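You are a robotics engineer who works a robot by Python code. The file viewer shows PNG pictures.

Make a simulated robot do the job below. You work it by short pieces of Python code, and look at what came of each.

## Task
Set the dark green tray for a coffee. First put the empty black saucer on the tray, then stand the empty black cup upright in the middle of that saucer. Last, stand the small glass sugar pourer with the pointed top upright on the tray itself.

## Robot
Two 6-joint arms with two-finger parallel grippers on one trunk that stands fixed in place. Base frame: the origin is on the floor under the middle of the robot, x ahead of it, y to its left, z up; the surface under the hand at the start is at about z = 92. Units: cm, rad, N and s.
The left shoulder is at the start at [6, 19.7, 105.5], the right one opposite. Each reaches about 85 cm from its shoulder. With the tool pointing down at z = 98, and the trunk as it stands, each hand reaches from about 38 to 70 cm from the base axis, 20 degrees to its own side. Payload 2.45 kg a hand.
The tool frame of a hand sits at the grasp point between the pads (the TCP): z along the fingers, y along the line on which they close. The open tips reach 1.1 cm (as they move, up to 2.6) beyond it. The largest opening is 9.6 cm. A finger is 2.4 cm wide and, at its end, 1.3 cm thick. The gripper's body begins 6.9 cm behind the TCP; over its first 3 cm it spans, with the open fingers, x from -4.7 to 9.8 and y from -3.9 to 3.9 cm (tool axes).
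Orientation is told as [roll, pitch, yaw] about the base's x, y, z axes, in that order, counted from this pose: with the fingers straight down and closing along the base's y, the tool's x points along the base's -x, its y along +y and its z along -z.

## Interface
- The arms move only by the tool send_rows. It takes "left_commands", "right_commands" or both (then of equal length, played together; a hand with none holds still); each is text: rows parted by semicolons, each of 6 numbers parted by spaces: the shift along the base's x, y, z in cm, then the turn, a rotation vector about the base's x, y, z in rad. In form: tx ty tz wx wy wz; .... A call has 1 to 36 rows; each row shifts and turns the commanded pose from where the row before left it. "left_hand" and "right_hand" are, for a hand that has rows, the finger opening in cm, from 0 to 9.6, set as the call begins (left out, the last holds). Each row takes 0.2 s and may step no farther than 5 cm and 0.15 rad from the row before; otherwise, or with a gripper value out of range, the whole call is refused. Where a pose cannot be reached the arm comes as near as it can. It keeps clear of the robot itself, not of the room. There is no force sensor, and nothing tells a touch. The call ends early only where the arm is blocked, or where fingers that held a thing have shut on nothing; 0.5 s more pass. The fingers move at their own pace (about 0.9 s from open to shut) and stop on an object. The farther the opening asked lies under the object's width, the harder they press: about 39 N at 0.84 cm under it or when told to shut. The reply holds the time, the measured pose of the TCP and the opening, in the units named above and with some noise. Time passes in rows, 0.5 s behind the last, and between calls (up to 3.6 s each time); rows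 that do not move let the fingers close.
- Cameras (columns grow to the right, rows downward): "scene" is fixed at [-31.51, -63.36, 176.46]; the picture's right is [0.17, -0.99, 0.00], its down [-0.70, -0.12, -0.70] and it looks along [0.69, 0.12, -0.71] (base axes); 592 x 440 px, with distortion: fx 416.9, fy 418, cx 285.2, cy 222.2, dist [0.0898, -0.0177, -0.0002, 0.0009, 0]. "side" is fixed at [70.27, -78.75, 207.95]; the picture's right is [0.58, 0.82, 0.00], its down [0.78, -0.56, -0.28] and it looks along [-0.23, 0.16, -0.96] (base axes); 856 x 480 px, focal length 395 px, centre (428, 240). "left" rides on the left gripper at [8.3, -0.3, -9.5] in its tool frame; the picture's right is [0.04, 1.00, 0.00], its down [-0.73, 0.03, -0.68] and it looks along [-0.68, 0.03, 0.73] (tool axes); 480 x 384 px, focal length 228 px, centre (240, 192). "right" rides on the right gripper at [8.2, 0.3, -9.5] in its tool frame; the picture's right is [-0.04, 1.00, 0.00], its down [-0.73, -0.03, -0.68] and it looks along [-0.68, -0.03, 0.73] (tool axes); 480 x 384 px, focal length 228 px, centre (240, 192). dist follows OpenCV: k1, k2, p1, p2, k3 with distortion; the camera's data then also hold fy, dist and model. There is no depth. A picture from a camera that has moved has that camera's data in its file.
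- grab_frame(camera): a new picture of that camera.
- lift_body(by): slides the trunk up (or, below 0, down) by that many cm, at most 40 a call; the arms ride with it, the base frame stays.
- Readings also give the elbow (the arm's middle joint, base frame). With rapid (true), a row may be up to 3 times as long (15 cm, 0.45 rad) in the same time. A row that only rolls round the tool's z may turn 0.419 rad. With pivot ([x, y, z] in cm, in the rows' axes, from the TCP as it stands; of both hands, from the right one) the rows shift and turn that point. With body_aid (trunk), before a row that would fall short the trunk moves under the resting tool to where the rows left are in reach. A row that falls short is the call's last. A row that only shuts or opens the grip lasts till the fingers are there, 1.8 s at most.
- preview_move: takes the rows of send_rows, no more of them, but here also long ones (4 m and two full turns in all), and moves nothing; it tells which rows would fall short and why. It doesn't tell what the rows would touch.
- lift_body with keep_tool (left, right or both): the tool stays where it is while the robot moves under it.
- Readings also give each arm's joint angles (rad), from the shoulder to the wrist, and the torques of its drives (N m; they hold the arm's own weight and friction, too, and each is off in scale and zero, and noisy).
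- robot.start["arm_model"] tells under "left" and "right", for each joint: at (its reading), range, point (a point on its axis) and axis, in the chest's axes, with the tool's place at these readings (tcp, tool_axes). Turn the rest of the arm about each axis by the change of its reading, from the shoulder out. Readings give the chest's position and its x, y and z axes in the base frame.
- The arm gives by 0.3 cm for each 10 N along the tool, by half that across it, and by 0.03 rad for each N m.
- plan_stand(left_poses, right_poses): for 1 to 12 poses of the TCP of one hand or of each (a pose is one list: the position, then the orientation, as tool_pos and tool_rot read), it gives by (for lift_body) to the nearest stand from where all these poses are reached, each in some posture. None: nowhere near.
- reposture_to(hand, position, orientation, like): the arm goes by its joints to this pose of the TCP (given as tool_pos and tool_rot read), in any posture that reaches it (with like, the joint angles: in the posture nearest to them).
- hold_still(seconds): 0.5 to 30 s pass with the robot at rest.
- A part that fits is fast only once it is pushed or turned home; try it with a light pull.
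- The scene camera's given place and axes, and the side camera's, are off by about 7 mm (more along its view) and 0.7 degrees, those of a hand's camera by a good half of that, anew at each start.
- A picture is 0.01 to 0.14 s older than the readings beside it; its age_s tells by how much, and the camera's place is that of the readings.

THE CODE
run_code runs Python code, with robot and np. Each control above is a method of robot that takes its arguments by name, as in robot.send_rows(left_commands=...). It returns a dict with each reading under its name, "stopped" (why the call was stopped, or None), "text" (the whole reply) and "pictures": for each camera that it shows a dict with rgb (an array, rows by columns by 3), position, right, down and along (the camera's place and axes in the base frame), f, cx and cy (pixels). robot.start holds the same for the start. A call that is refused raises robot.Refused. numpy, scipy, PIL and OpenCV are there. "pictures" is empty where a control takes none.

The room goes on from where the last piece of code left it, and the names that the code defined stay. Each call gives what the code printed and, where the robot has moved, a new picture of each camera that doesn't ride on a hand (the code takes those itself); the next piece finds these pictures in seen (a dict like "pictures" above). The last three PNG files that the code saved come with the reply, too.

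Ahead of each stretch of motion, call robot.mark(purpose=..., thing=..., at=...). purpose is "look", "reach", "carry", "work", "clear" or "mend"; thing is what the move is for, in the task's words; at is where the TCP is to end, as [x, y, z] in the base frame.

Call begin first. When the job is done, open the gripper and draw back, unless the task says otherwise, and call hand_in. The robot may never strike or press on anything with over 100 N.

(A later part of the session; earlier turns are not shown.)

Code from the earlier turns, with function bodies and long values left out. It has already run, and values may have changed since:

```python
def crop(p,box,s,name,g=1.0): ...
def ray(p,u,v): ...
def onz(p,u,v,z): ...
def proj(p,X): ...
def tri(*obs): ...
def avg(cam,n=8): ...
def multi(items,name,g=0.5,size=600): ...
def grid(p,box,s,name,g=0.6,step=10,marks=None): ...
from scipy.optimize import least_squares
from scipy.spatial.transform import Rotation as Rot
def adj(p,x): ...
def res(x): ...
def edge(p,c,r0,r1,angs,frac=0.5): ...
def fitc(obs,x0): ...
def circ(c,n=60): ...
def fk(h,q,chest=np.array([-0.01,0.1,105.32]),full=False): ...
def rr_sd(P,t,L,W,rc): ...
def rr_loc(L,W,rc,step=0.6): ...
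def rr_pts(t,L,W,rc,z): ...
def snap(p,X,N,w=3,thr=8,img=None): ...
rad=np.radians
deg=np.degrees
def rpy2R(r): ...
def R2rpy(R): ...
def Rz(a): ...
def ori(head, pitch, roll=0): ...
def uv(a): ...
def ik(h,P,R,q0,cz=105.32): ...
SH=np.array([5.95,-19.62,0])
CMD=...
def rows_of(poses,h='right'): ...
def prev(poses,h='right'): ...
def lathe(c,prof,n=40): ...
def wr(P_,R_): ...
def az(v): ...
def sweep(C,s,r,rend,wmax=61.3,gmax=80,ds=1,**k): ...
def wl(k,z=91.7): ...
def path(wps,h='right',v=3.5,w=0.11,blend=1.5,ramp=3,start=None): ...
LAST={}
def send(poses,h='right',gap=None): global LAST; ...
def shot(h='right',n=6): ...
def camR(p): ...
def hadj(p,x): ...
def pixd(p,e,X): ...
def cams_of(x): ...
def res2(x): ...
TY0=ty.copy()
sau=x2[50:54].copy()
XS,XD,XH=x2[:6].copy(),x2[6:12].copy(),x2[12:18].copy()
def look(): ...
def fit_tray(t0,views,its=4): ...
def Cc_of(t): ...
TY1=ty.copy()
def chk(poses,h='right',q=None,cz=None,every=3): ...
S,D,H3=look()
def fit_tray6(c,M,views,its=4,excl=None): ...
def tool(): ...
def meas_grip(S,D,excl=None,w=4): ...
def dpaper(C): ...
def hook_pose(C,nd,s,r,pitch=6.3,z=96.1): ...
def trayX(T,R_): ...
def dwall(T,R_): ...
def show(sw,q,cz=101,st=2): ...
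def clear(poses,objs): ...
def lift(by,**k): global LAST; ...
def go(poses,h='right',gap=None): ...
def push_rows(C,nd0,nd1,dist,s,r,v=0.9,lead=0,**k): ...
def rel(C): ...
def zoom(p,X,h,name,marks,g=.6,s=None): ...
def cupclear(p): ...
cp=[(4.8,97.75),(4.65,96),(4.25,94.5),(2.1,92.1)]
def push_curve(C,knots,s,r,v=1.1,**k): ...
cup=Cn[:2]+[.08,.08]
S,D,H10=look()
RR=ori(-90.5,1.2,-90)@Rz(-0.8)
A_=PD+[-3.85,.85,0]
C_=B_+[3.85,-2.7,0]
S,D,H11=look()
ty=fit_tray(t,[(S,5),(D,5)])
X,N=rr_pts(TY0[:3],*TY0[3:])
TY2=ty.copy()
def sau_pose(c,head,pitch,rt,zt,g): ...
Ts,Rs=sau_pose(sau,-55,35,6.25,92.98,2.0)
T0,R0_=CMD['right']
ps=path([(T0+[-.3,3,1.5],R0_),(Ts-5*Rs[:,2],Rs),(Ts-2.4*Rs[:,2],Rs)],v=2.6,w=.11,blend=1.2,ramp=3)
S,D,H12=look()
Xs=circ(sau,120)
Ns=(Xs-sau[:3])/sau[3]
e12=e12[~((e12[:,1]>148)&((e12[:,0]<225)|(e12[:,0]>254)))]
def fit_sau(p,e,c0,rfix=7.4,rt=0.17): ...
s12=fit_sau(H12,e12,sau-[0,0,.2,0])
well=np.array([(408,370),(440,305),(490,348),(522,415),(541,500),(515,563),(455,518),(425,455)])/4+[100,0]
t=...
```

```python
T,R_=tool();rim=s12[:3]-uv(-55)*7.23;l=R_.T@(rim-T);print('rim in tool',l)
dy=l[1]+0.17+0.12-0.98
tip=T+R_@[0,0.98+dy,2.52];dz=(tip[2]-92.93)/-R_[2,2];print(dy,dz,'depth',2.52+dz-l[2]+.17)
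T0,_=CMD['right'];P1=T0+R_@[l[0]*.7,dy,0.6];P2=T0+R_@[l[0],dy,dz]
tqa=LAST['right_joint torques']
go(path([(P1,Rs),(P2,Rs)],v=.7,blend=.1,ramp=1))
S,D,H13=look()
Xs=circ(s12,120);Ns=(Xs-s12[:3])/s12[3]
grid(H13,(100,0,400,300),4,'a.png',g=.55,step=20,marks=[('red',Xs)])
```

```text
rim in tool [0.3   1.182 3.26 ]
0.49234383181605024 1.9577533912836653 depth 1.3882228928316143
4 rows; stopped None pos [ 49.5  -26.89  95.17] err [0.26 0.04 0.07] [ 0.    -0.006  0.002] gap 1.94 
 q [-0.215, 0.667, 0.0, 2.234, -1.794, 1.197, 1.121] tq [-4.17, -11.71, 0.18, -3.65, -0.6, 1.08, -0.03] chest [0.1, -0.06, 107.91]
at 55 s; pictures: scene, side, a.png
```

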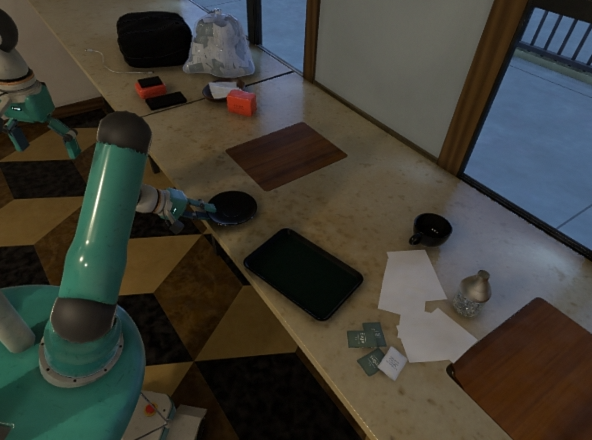

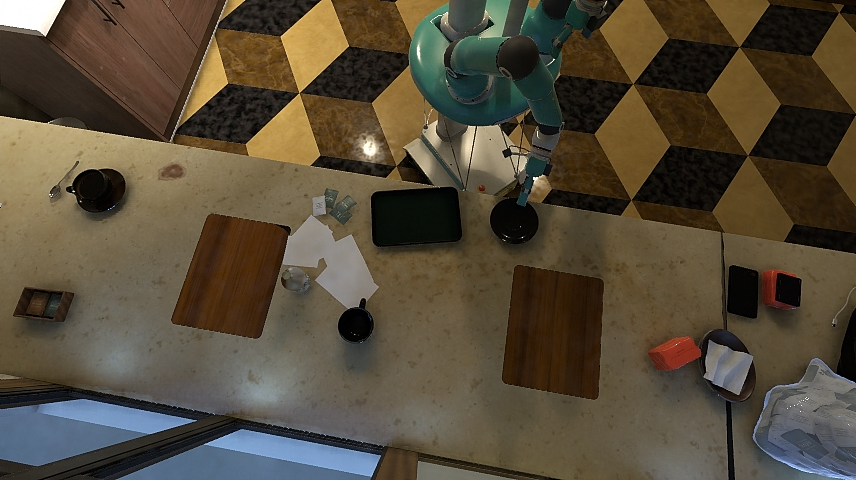

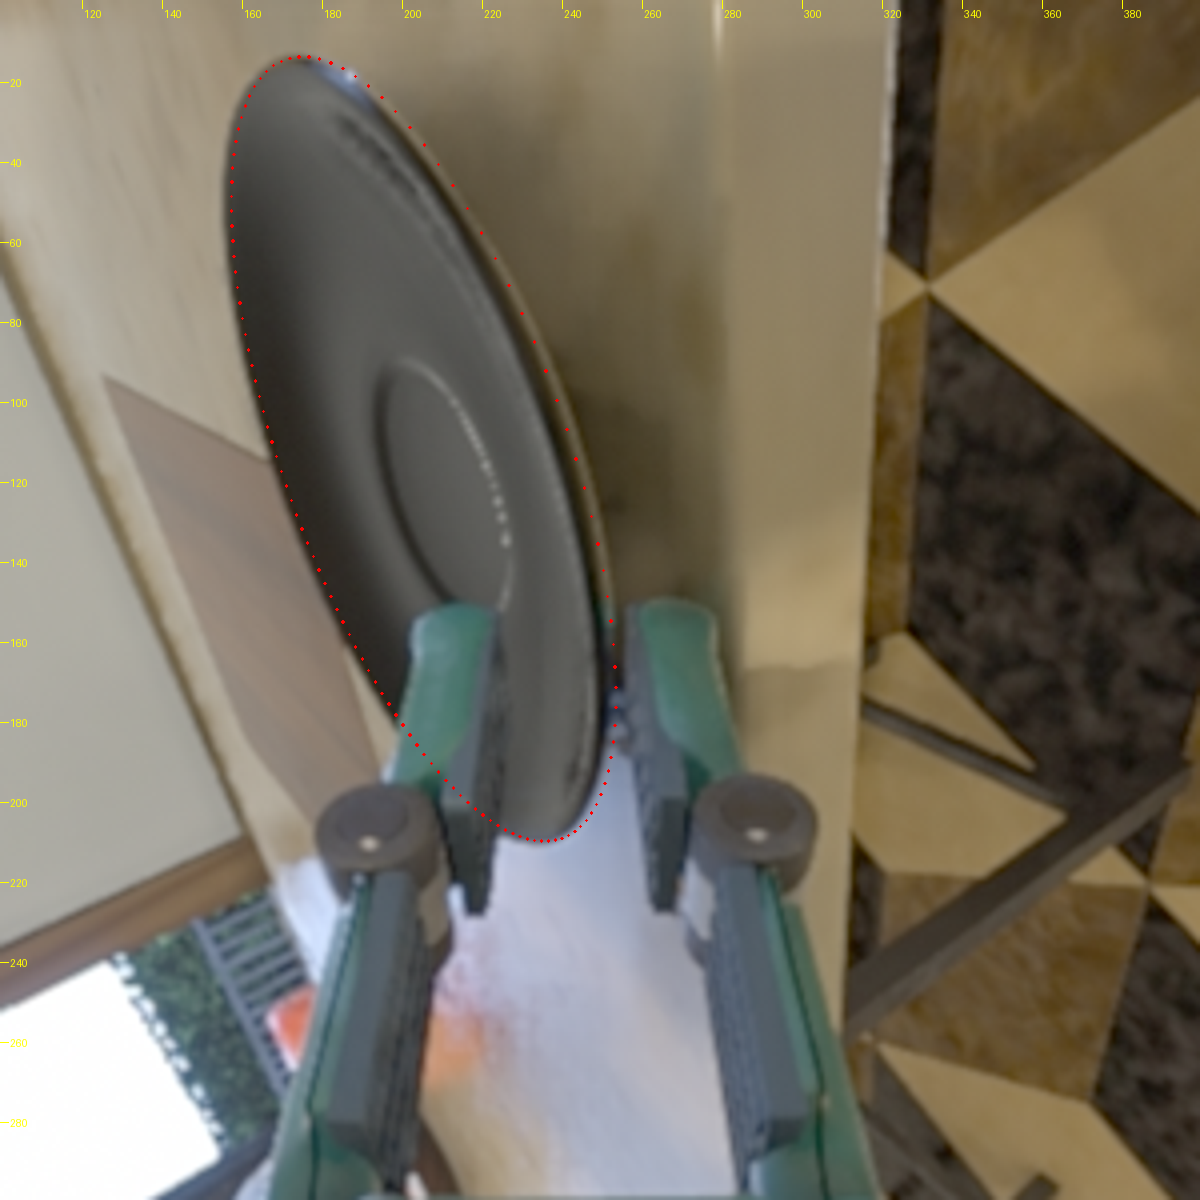

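```python
P3=P2+uv(-55)*0.45
go([(P3,Rs)]);send([(P3,Rs)],gap=0)
S,D,H14=look()
grid(H14,(100,0,400,300),3,'a.png',g=.55,step=20,marks=[('red',Xs)])
zoom(S,sau[:3],45,'b.png',[('red',circ(sau))])
```

```text
1 rows; stopped None pos [ 49.7  -27.27  95.26] err [0.2  0.03 0.16] [ 0.    -0.006  0.002] gap 1.94 
 q [-0.204, 0.663, 0.0, 2.229, -1.801, 1.192, 1.112] tq [-3.91, -12.52, 0.32, -4.01, -0.73, 1.29, -0.02] chest [0.11, -0.05, 107.91]
1 rows; stopped None pos [ 49.64 -27.36  95.15] err [ 0.14 -0.06  0.05] [-0.001 -0.004  0.   ] gap 0.66 
 q [-0.202, 0.663, 0.0, 2.231, -1.801, 1.192, 1.114] tq [-4.82, -11.58, 0.14, -3.94, -0.65, 1.25, -0.06] chest [0.1, -0.05, 107.91]
at 57 s; pictures: scene, side, a.png, b.png
```

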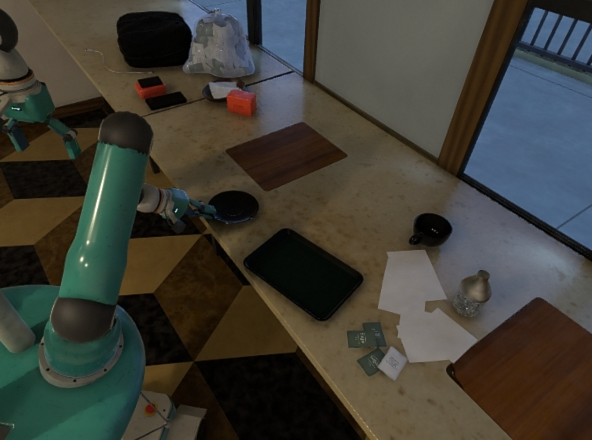

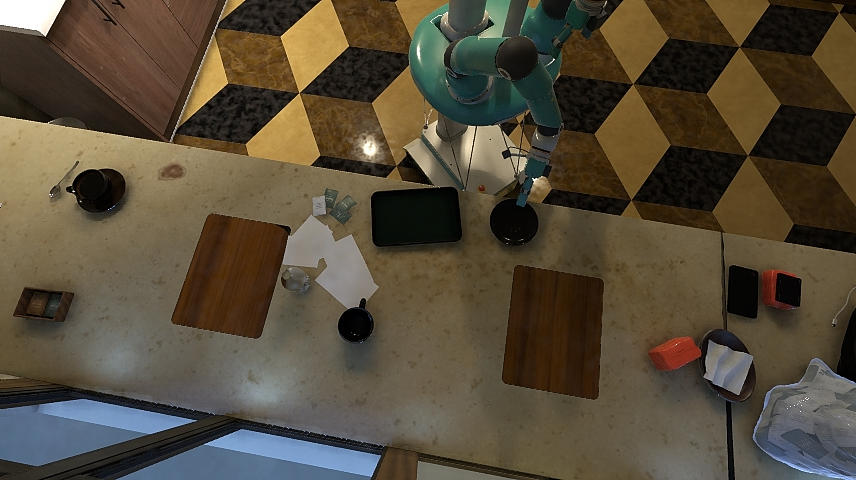

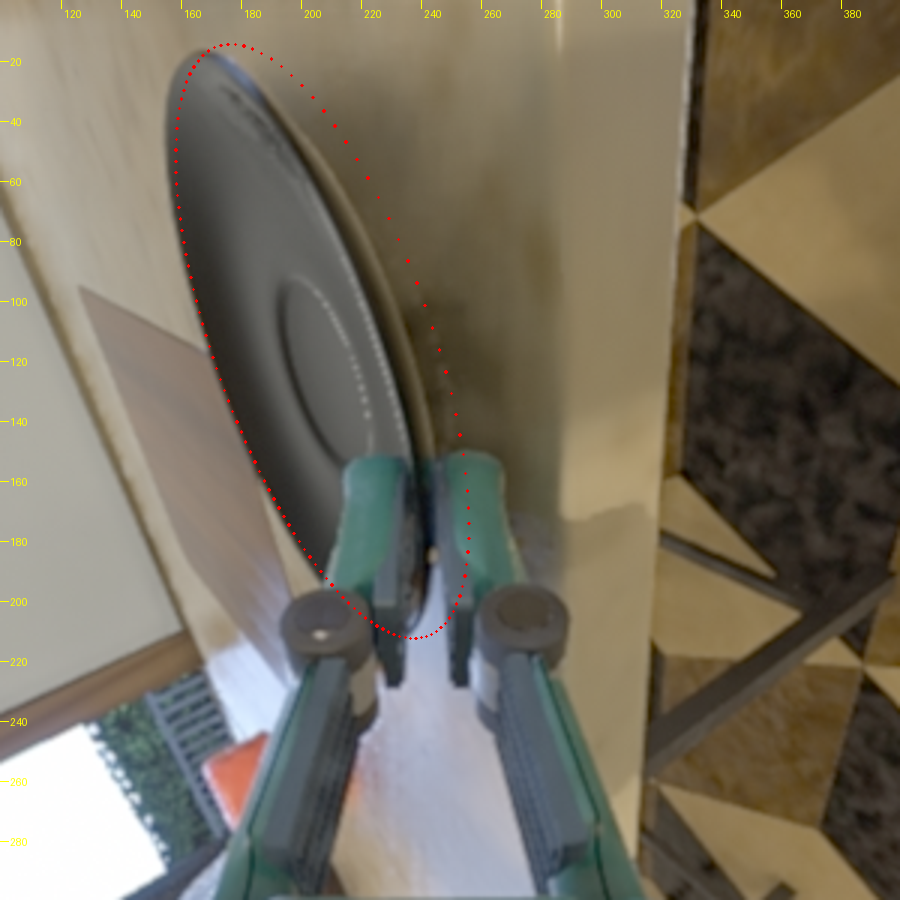

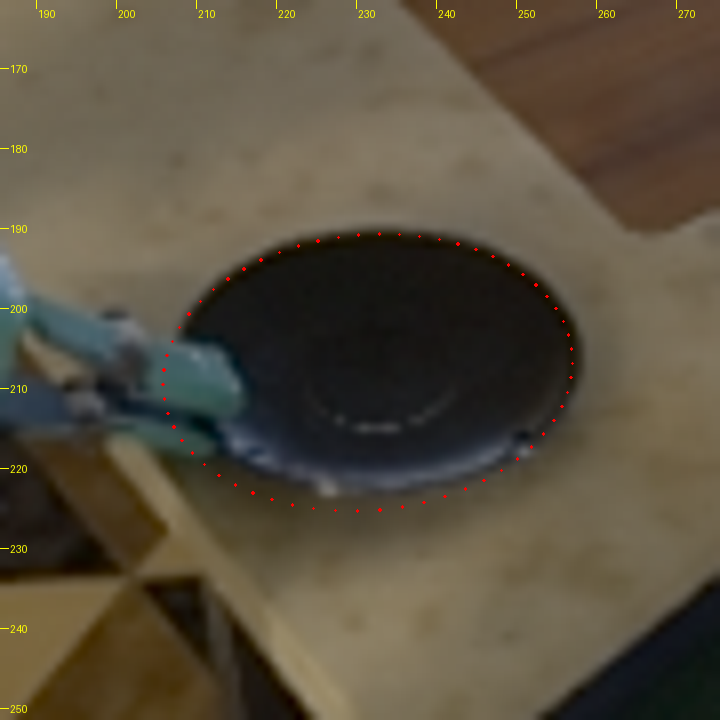

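```python
def intool(p):
    q=dict(p);q['position']=p['R'].T@(p['position']-p['T'])
    for a in('right','down','along'):q[a]=p['R'].T@p[a]
    return q
CL=circ([0,0,0,1.],120)
def fit_sau_tool(p,c,M,rt=.15,w0=8):
    q=intool(p)
    for it in range(4):
        e=snap(q,c+7.4*CL@M.T,CL@M.T,w0 if it<2 else 5,4) if False else None
        Xw=p['T']+(c+7.4*CL@M.T)@p['R'].T;e=snap(p,Xw,CL@M.T@p['R'].T,w0 if it<2 else 5,4)
        e=e[e[:,1]<146]
        def r(a):
            X=c+a[:3]+(7.4-rt)*CL@(M@Rot.from_rotvec([a[3],a[4],0]).as_matrix()).T
            sg=-np.sign(pixd(q,proj(q,X.mean(0)),X))[0]
            i=np.linalg.norm(e[:,None]-proj(q,X),axis=2).argmin(1);dep=(X[i]-q['position'])@q['along']
            k=X[:,2].argmin()
            return np.r_[pixd(q,e,X)*sg-rt*q['f']/dep,(X[k,1]+0.1)/.03,(proj(q,X)[:,1].max()+2-211.5)/.7]
        s=least_squares(r,np.zeros(5),loss='soft_l1');c=c+s.x[:3];M=M@Rot.from_rotvec([s.x[3],s.x[4],0]).as_matrix()
    print('saucer in tool',c,'normal',M[:,2],'world',p['T']+p['R']@c,p['R']@M[:,2],np.median(abs(s.fun)).round(2),len(e));return c,M
M0=H14['R'].T@Rot.from_rotvec(rad(4)*uv(35)).as_matrix()
SC,SM=fit_sau_tool(H14,H14['R'].T@(s12[:3]+uv(-55)*.5+[0,0,.3]-H14['T']),M0)
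sgoal=np.r_[TY2[:2],0]+5.0*uv(deg(TY2[2]));print(sgoal)
Rs2=ori(-74,34,-90);Tg=sgoal-Rs2@SC;Tg[2]=95.6
robot.mark(purpose='carry',thing='empty black saucer',at=list(Tg))
go(path([(P3+[0,0,2.0],Rs)],v=1,ramp=2))
H15=hadj(shot(),XH);c,M=fit_sau_tool(H15,SC,SM,w0=5)
grid(H15,(100,0,400,300),3,'a.png',g=.55,step=20,marks=[('red',H15['T']+(SC+7.4*CL@SM.T)@H15['R'].T)])
```

```text
saucer in tool [-0.231 -3.919  7.315] normal [-0.007 -0.865 -0.502] world [ 54.56  -33.978  94.19 ] [ 0.05  -0.065  0.997] 0.4 65
[ 38.135 -52.889   0.   ]
3 rows; stopped None pos [ 49.68 -27.38  97.21] err [ 0.18 -0.08  0.11] [-0.001 -0.002  0.003] gap 0.66 
 q [-0.223, 0.607, 0.0, 2.229, -1.758, 1.185, 1.047] tq [-4.25, -12.32, 0.26, -3.92, -0.78, 1.58, -0.05] chest [0.12, -0.05, 107.91]
saucer in tool [-0.125 -3.778  7.188] normal [-0.045 -0.869 -0.493] world [ 54.425 -33.892  96.199] [ 0.089 -0.05   0.995] 0.79 31
at 58 s; pictures: scene, side, a.png
```

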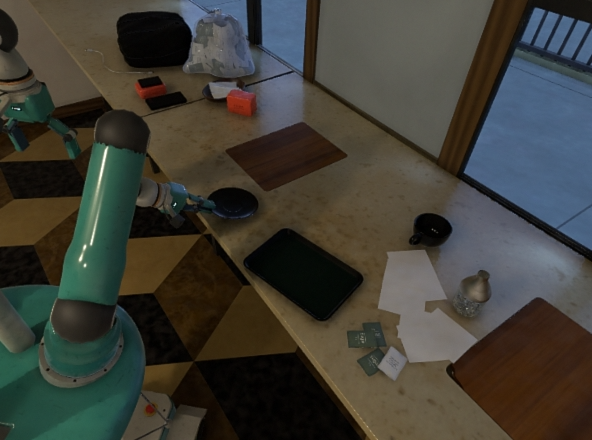

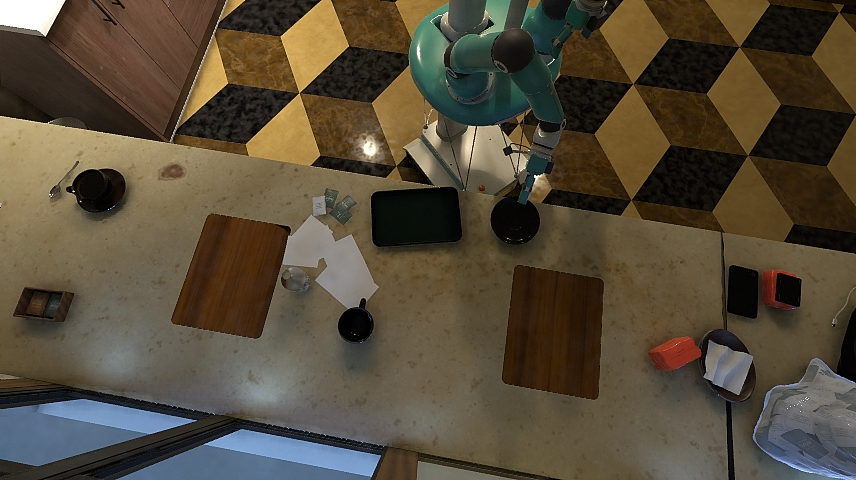

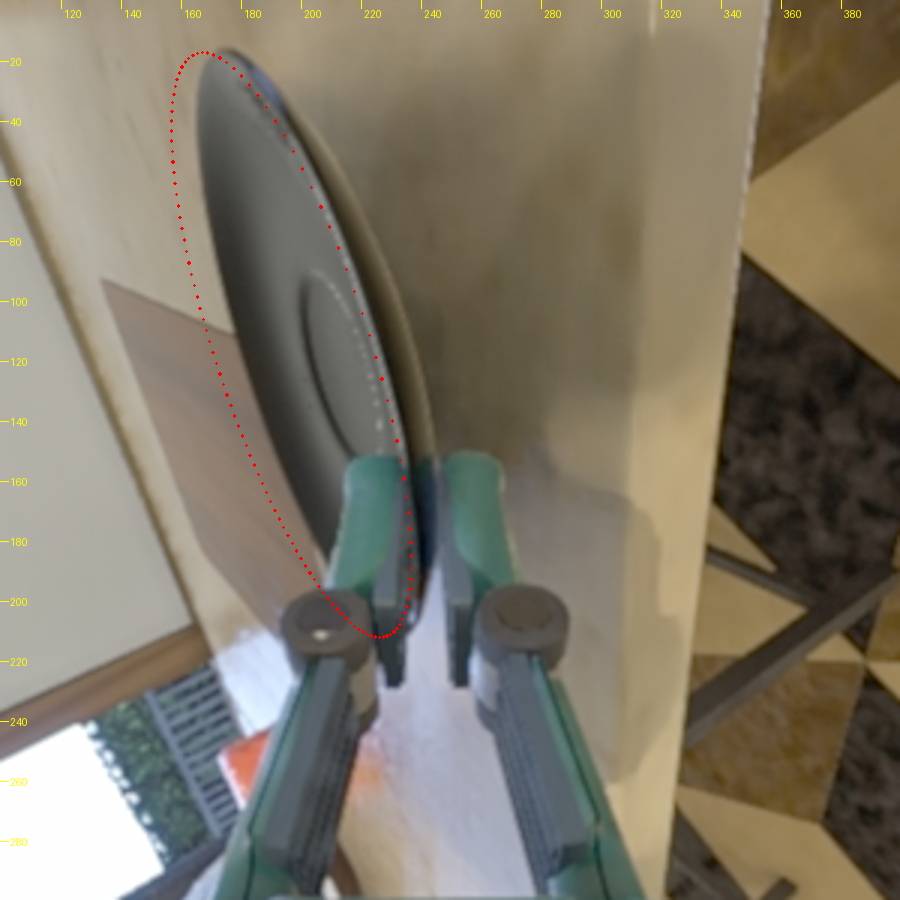

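```python
Rs2=ori(-74,30,-90);SC=np.array([-0.2,-3.55,7.5]);Tg=sgoal-Rs2@SC-[.15,0,0];Tg[2]=95.35
ps=path([(P3+[-1.5,-2,3.3],ori(-57,33,-90)),(Tg+[0,0,3.2],Rs2),(Tg+[0,0,1.0],Rs2)],v=2.2,w=.06,blend=1.0,ramp=4);chk(ps)
go(ps)
S,D,H16=look()
X,N=rr_pts(TY2[:3],*TY2[3:6],93.4)
grid(H16,(100,0,400,300),3,'a.png',g=.5,step=20,marks=[('red',H16['T']+(SC+7.4*CL@SM.T)@H16['R'].T),('yellow',X)])
zoom(D,np.r_[TY2[:2],93],55,'b.png',[('red',circ([*sgoal[:2],95.5,7.4]))],g=.45)
```

```text
qmin [-0.21  0.35  0.    2.24 -2.05  1.19  1.06  0.  ] 
qmax [ 0.27  0.6   0.    2.55 -1.76  1.3   1.32  0.  ] 
step [0.06 0.03 0.   0.04 0.03 0.02 0.03 0.  ] 
end [ 0.27  0.41  0.    2.55 -2.05  1.3   1.32  0.  ]
15 rows; stopped None pos [ 35.8  -44.78  96.55] err [0.29 0.21 0.2 ] [-0.002  0.    -0.   ] gap 0.57 
 q [0.255, 0.408, 0.0, 2.55, -2.033, 1.302, 1.307] tq [-2.98, -10.78, 0.2, -2.84, -0.45, 1.77, -0.02] chest [0.11, -0.07, 107.91]
at 61 s; pictures: scene, side, a.png, b.png
```

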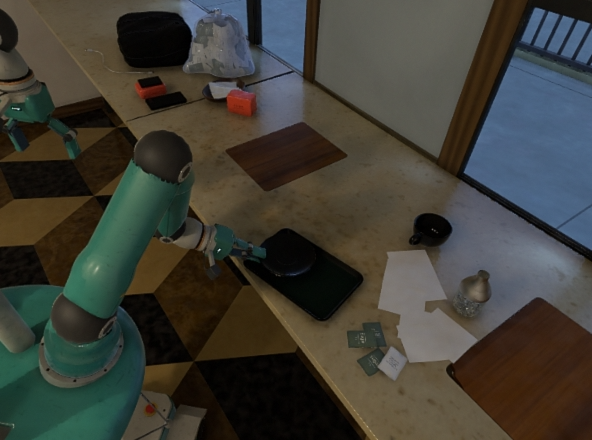

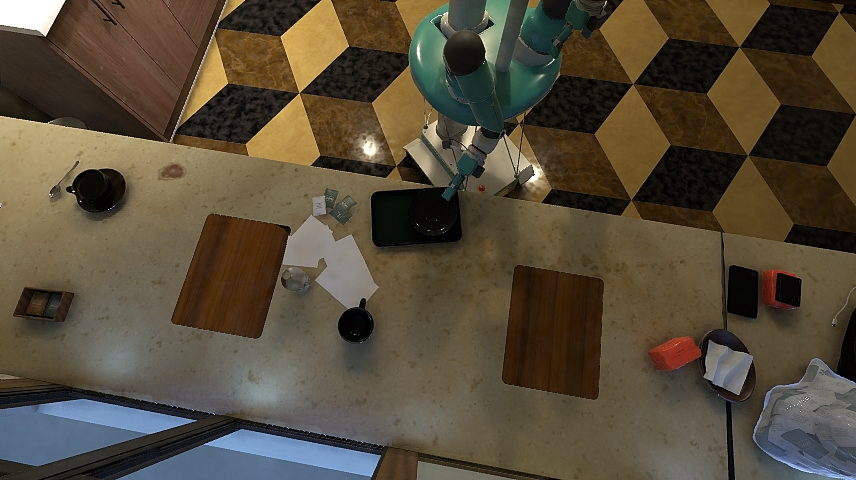

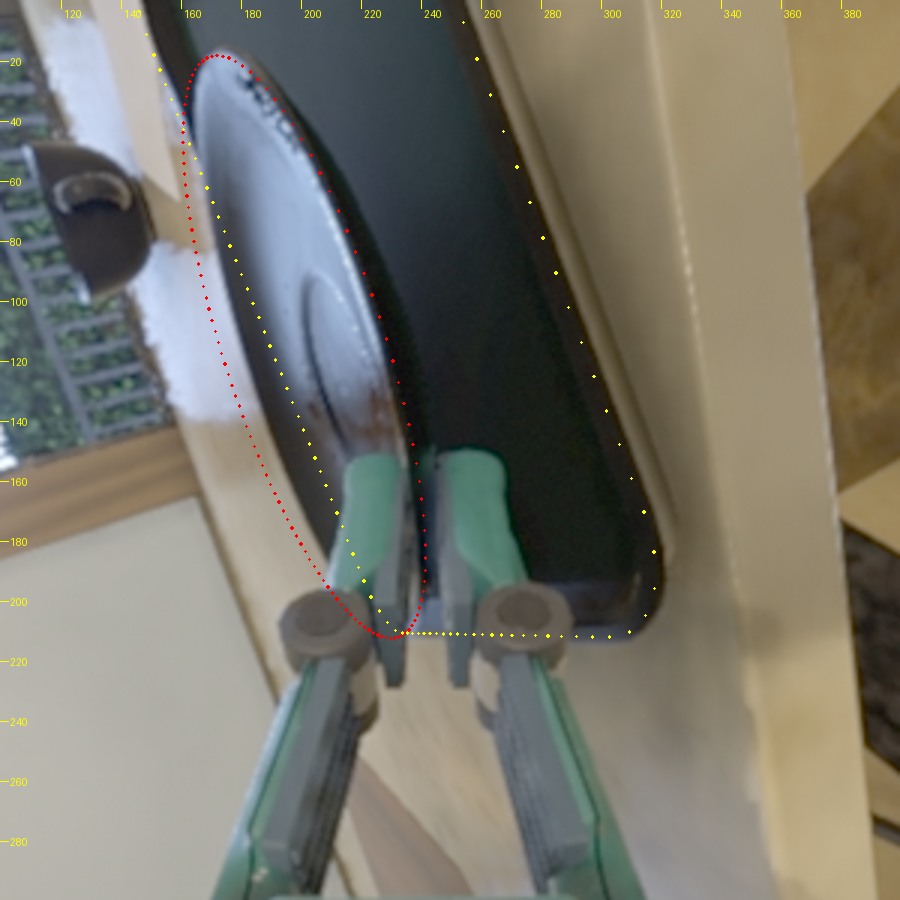

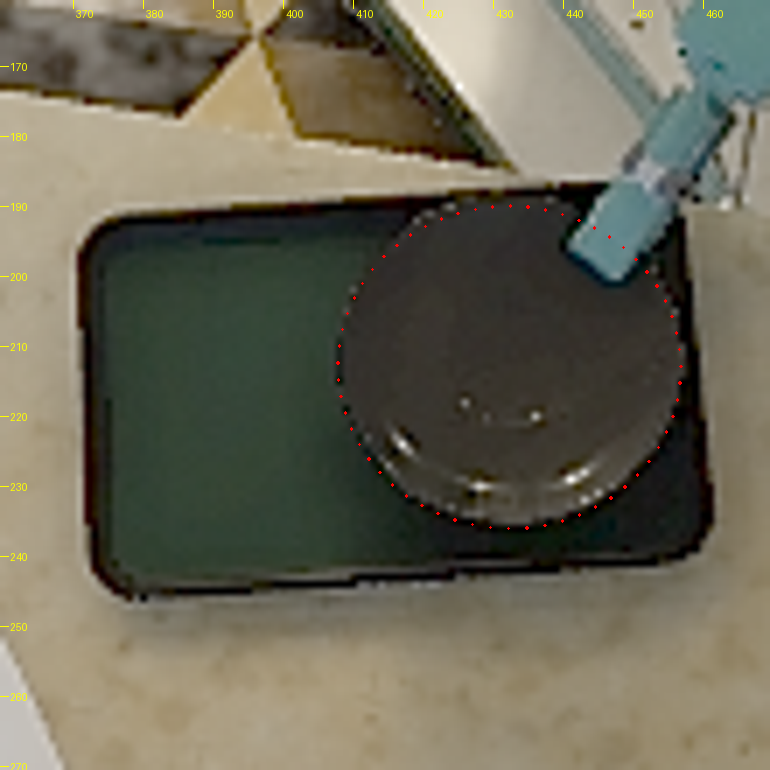

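```python
Rs3=ori(-78,30,-90);Tg3=sgoal-Rs3@SC+[-.1,-.2,0];Tg3[2]=95.28
Rs4=ori(-81,30,-90);back=-(uv(-78)*np.cos(rad(24))-[0,0,np.sin(rad(24))])
pa=path([(Tg3,Rs3)],v=.6,w=.03,ramp=2);pb=path([(Tg3+back*3.0,Rs4)],v=.9,ramp=2,start=pa[-1]);chk(pa+pb);print(prev(pa+pb))
go(pa);Ha=hadj(shot(),XH)
robot.mark(purpose='clear',thing='empty black saucer',at=list(pb[-1][0]))
send([pa[-1]],gap=1.7);Hb=hadj(shot(),XH)
S,D,_=look()
multi([(Ha,(230,120),110),(Hb,(230,120),110)],'a.png',size=700)
```

```text
qmin [ 0.14  0.42  0.    2.49 -2.04  1.3   1.32  0.  ] 
qmax [ 0.27  0.48  0.    2.54 -1.81  1.35  1.34  0.  ] 
step [0.03 0.02 0.   0.02 0.04 0.01 0.01 0.  ] 
end [ 0.14  0.47  0.    2.49 -1.81  1.35  1.34  0.  ]
every row is in reach
4 rows; stopped None pos [ 36.52 -44.94  95.29] err [0.4  0.1  0.01] [-0.006  0.003  0.002] gap 0.57 
 q [0.243, 0.476, 0.0, 2.482, -1.962, 1.321, 1.323] tq [-3.21, -11.08, 0.11, -2.9, -0.54, 1.84, -0.07] chest [0.11, -0.06, 107.91]
1 rows; stopped None pos [ 36.41 -44.98  95.38] err [0.29 0.06 0.1 ] [-0.006  0.003  0.002] gap 1.72 
 q [0.244, 0.473, 0.0, 2.482, -1.962, 1.319, 1.321] tq [-3.5, -10.17, 0.14, -2.58, -0.37, 1.57, 0.04] chest [0.1, -0.06, 107.91]
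at 63 s; pictures: scene, side, a.png
```

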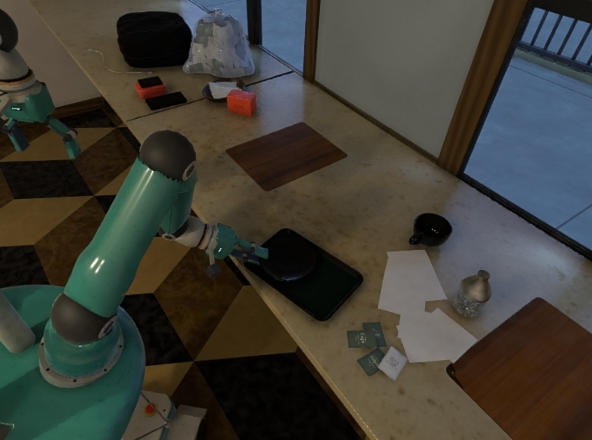

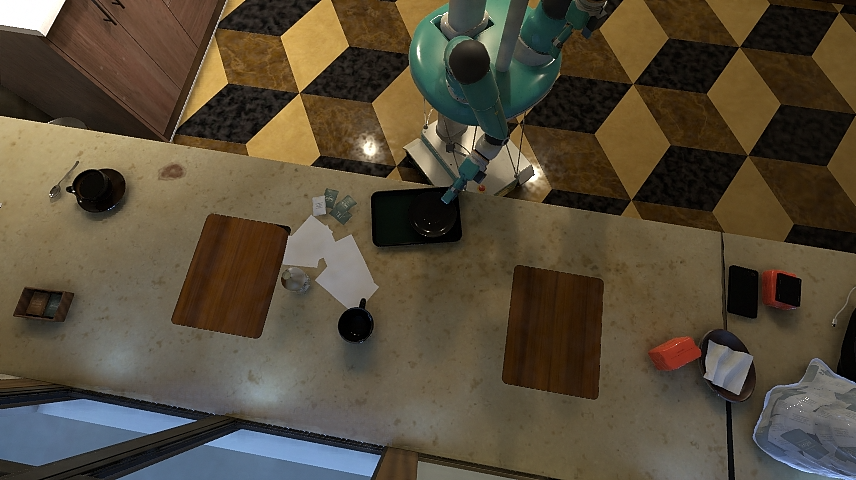

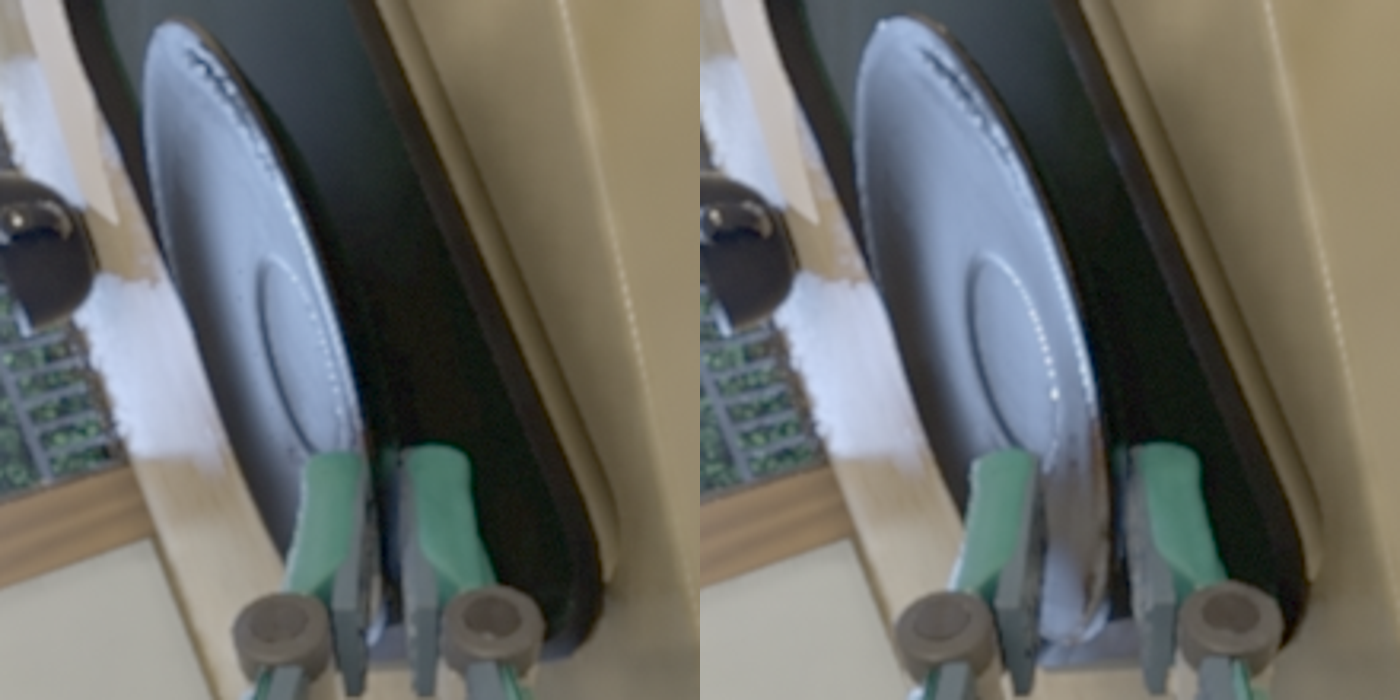

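```python
def fit_cup(c0,views,z=97.75,r=4.8):
    c=np.array(c0[:2],float)
    for it in range(2):
        X=circ([*c,z,r],90);N=(X-[*c,z])/r
        E_=[(p,snap(p,X,N,w,10)) for p,w in views]
        s=least_squares(lambda a:np.concatenate([pixd(p,e,circ([a[0],a[1],z,a[2]],90)) for p,e in E_]),[*c,r],loss='cauchy',f_scale=.6);c=s.x[:2]
    print('cup',s.x,[len(e) for p,e in E_]);return c
cup=fit_cup(cup,[(D,3)])
hp=onz(D,363.1,299.5,95.9);ha=az(hp[:2]-cup);print(hp,ha,np.linalg.norm(hp[:2]-cup))
def handle(c,a,dz=0):
    t=np.linspace(-1.9,1.9,24);return np.vstack([np.r_[c[:2],0]+np.outer(5.5+2.5*np.cos(t),uv(a))+np.outer(95.3+dz+2.0*np.sin(t),[0,0,1])+k*uv(a+90) for k in(-.65,.65)])
zoom(D,np.r_[cup,96],35,'a.png',[('red',lathe(cup,cp[:1])),('yellow',handle(cup,ha))]);zoom(S,np.r_[cup,96],30,'b.png',[('red',lathe(cup,cp[:1])),('yellow',handle(cup,ha))],g=.45)
zoom(H16,np.r_[cup,95],35,'c.png',[('red',lathe(cup,cp[:1])),('yellow',handle(cup,ha))],g=.5)
Rcu=ori(ha-180,45,0);Tcu=np.r_[cup,95.0]+5.95*uv(ha)-2.52*Rcu[:,2];print(Tcu,np.linalg.norm(wr(Tcu,Rcu)-SH-[0,0,108]))
ps=pb[:-1]+path([(Tg3+back*3.3+[0,0,.2],Rs4),(Tg3+back*3+[1,-1,5],ori(-80,42,-80)),([43,-66,104],ori(-58,58,-25)),(Tcu-7*Rcu[:,2],Rcu),(Tcu-4.2*Rcu[:,2],Rcu)],start=pb[-2],v=3,w=.12,blend=1.2,ramp=3)
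chk(ps);print(len(ps),prev(ps));print(np.round([p[0] for p in ps[:9]],1))
```

```text
cup [ 53.158 -89.419   4.84 ] [89]
[ 48.1   -84.136  95.9  ] 133.75060292695605 7.3140640719883265
[ 47.812 -83.834  96.782] 61.48390857122816
qmin [ 0.13  0.14  0.    0.9  -1.95  0.41 -0.33  0.  ] 
qmax [1.   0.73 0.   2.49 0.05 1.34 1.34 0.  ] 
step [0.09 0.12 0.   0.13 0.21 0.11 0.17 0.  ] 
end [ 1.    0.73  0.    0.9   0.05  0.45 -0.33  0.  ]
23 every row is in reach
[[ 36.  -44.7  95.4]
 [ 35.9 -44.   95.7]
 [ 35.8 -43.4  96. ]
 [ 35.6 -42.7  96.3]
 [ 35.6 -42.5  97. ]
 [ 35.8 -42.5  98.3]
 [ 36.3 -43.1 100.3]
 [ 36.9 -44.5 101.5]
 [ 37.6 -47.1 101.9]]
at 63 s; pictures: scene, side, a.png, b.png, c.png
```

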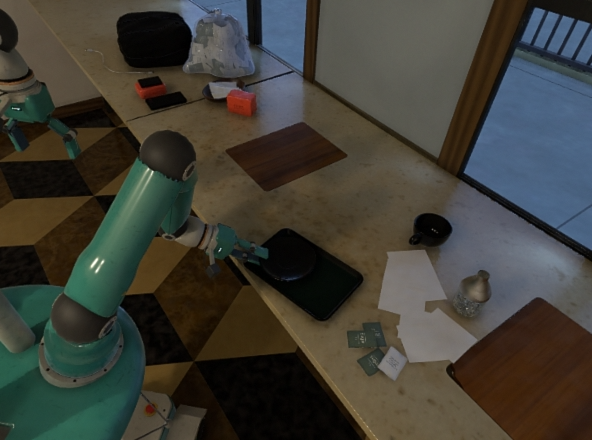

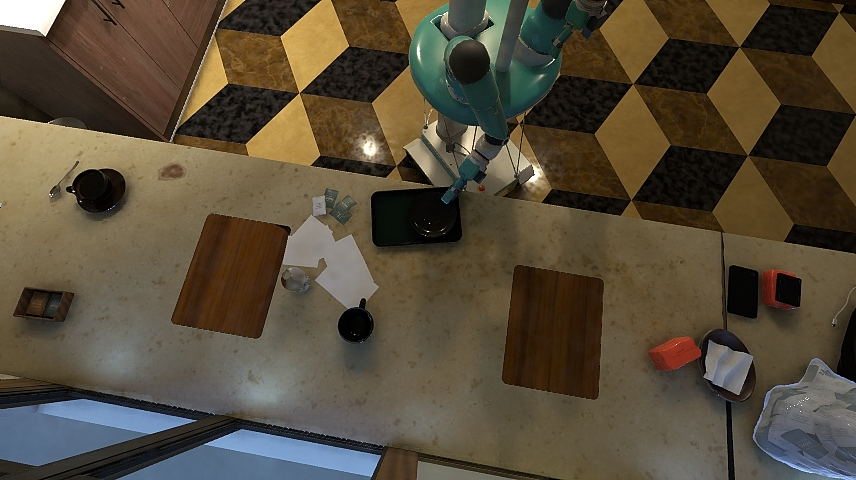

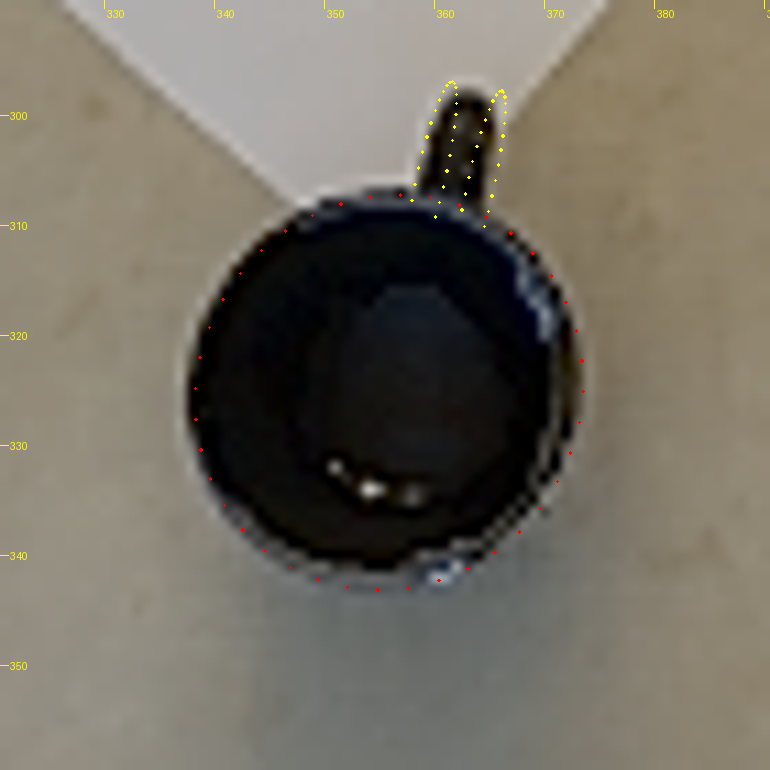

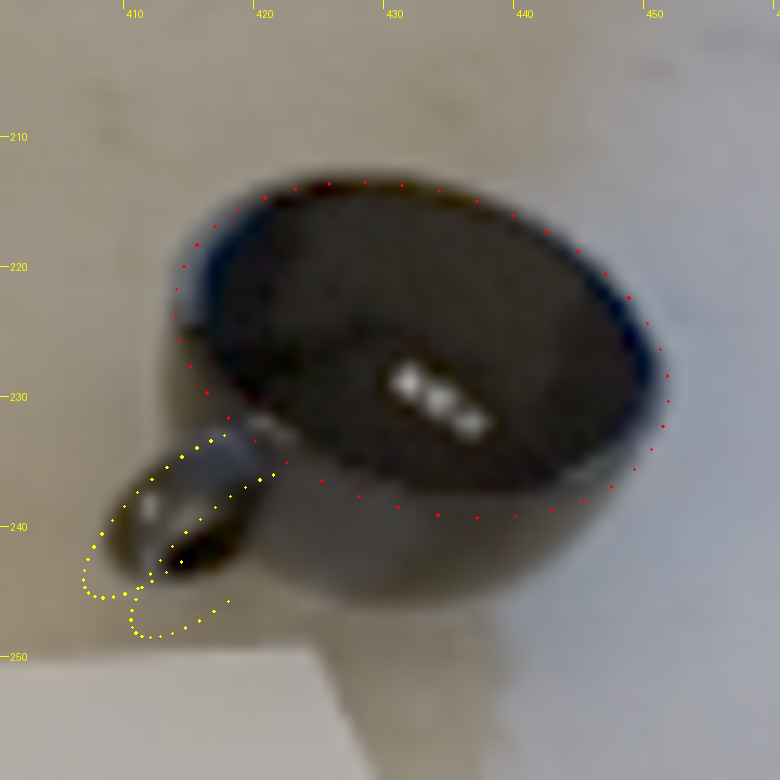

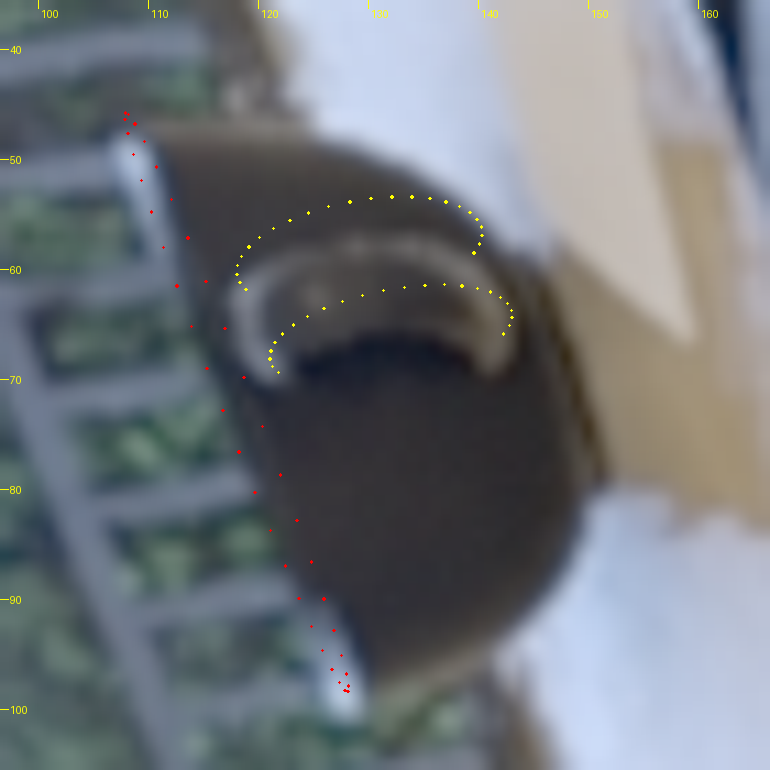

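```python
pa=path([(Tg3+back*3.1,Rs4),(Tg3+back*3.1+[.2,0,2.4],ori(-81,33,-88))],v=1.3,blend=.4,ramp=2);go(pa)
robot.mark(purpose='reach',thing='empty black cup',at=list(Tcu))
ps=path([([37,-46,102.5],ori(-79,44,-78)),([43,-66,104],ori(-58,58,-25)),(Tcu-7*Rcu[:,2],Rcu),(Tcu-4.2*Rcu[:,2],Rcu)],v=3.3,w=.12,blend=1.5,ramp=3);chk(ps)
go(ps,gap=4.5)
S,D,H17=look()
def handle(c,a,dz=0):
    t=np.linspace(-1.9,1.9,24);return np.vstack([np.r_[c[:2],0]+np.outer(5.3+2.4*np.cos(t),uv(a))+np.outer(95.3+dz+2.0*np.sin(t),[0,0,1])+k*uv(a+90) for k in(-.6,.6)])
grid(H17,(120,60,360,300),5,'a.png',g=.45,step=20,marks=[('red',lathe(cup,cp)),('yellow',handle(cup,ha))])
```

```text
6 rows; stopped None pos [ 35.94 -42.08  98.96] err [0.21 0.19 0.02] [-0.008  0.     0.006] gap 1.68 
 q [0.101, 0.351, 0.0, 2.477, -1.733, 1.285, 1.23] tq [-2.99, -8.89, 0.16, -3.02, -0.47, 1.32, -0.01] chest [0.11, -0.05, 107.91]
qmin [ 0.13  0.13  0.    0.9  -1.72  0.41 -0.33  0.  ] 
qmax [1.   0.73 0.   2.46 0.05 1.23 1.19 0.  ] 
step [0.09 0.09 0.   0.15 0.23 0.12 0.18 0.  ] 
end [ 1.    0.73  0.    0.9   0.05  0.45 -0.33  0.  ]
16 rows; stopped None pos [ 45.99 -81.61  99.85] err [0.23 0.08 0.1 ] [ 0.001  0.003 -0.001] gap 4.49 
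 q [0.995, 0.724, 0.0, 0.909, 0.035, 0.45, -0.316] tq [-3.12, -20.31, 0.26, -7.25, 0.2, -1.11, -0.03] chest [0.08, -0.05, 107.92]
at 69 s; pictures: scene, side, a.png
```

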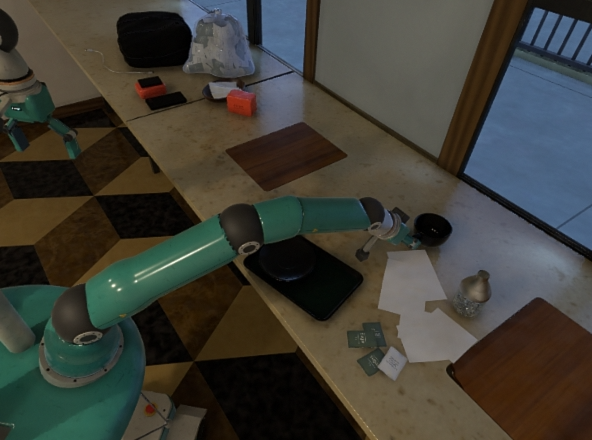

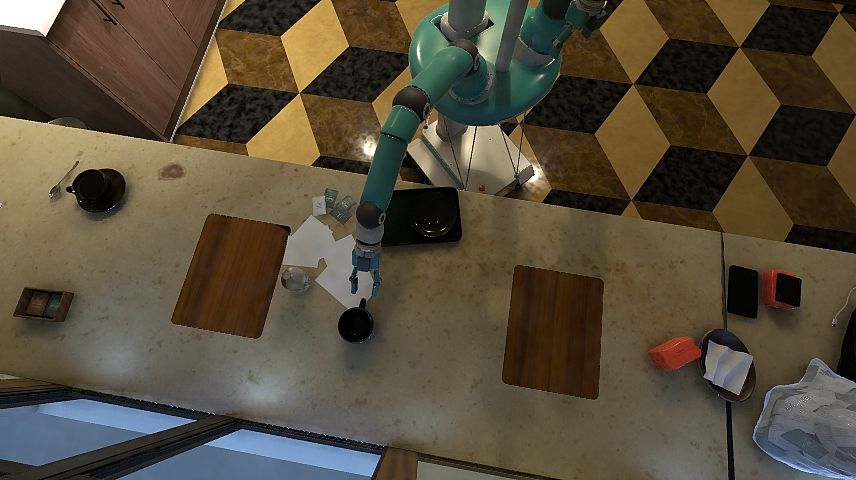

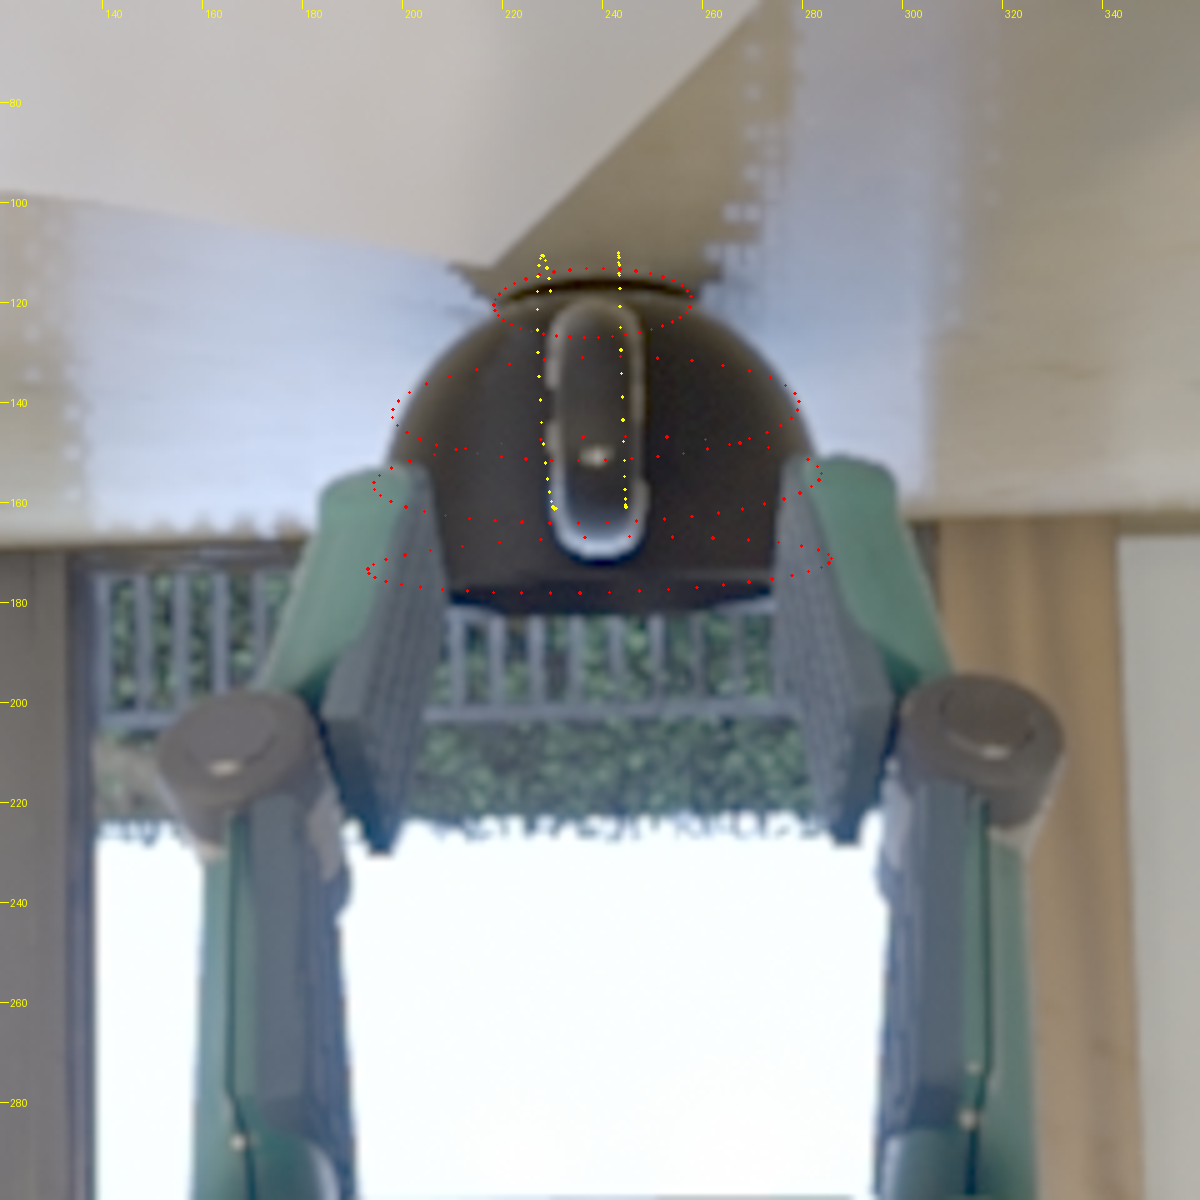

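```python
q_=intool(H17);T,R_=tool()
def atdepth(p,u,v,dep): d=ray(p,u,v);return p['position']+d*dep/(d@p['along'])
dc=(np.r_[cup,95.5]-H17['position'])@H17['along']
hh=atdepth(q_,239,147,dc-6.8);cc=atdepth(q_,239.5,146,dc);print(dc,hh,cc,'width',(280.5-198.5)*dc/228.5)
Tc1=Tcu+[0,0,.42]+Rcu[:,1]*hh[1]
ps=path([(Tc1,Rcu)],v=1.3,ramp=2);chk(ps);go(ps)
Ha=hadj(shot(),XH);D=adj(avg('side',4),XD)
send([(Tc1,Rcu)],gap=0)
S,D2,H18=look()
multi([(Ha,(240,170),90),(H18,(240,170),90)],'a.png',size=700)
multi([(D,(360,310),40),(D2,(360,310),40)],'b.png',size=600)
zoom(S,np.r_[cup,96],45,'c.png',[],g=.45)
```

```text
24.19308132039895 [-0.361 -0.01   5.07 ] [-3.95  -0.122 11.023] width 8.681981042768989
qmin [ 1.    0.75  0.    0.57  0.03  0.46 -0.33  0.  ] 
qmax [ 1.    0.93  0.    0.87  0.05  0.58 -0.31  0.  ] 
step [0.   0.06 0.   0.1  0.   0.04 0.   0.  ] 
end [ 1.    0.93  0.    0.57  0.03  0.58 -0.31  0.  ]
5 rows; stopped None pos [ 48.08 -83.71  97.2 ] err [ 0.28  0.13 -0.  ] [ 0.001  0.003 -0.001] gap 4.49 
 q [0.991, 0.922, 0.0, 0.585, 0.023, 0.578, -0.302] tq [-3.57, -21.49, 0.01, -7.22, 0.13, -1.12, 0.01] chest [0.09, -0.05, 107.92]
1 rows; stopped None pos [ 48.04 -83.88  97.27] err [ 0.24 -0.04  0.07] [-0.011 -0.001 -0.003] gap 1.16 
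 q [0.991, 0.916, 0.0, 0.602, 0.021, 0.555, -0.304] tq [-3.6, -20.87, 0.31, -6.8, 0.22, -0.91, -0.04] chest [0.09, -0.05, 107.92]
at 71 s; pictures: scene, side, a.png, b.png, c.png
```

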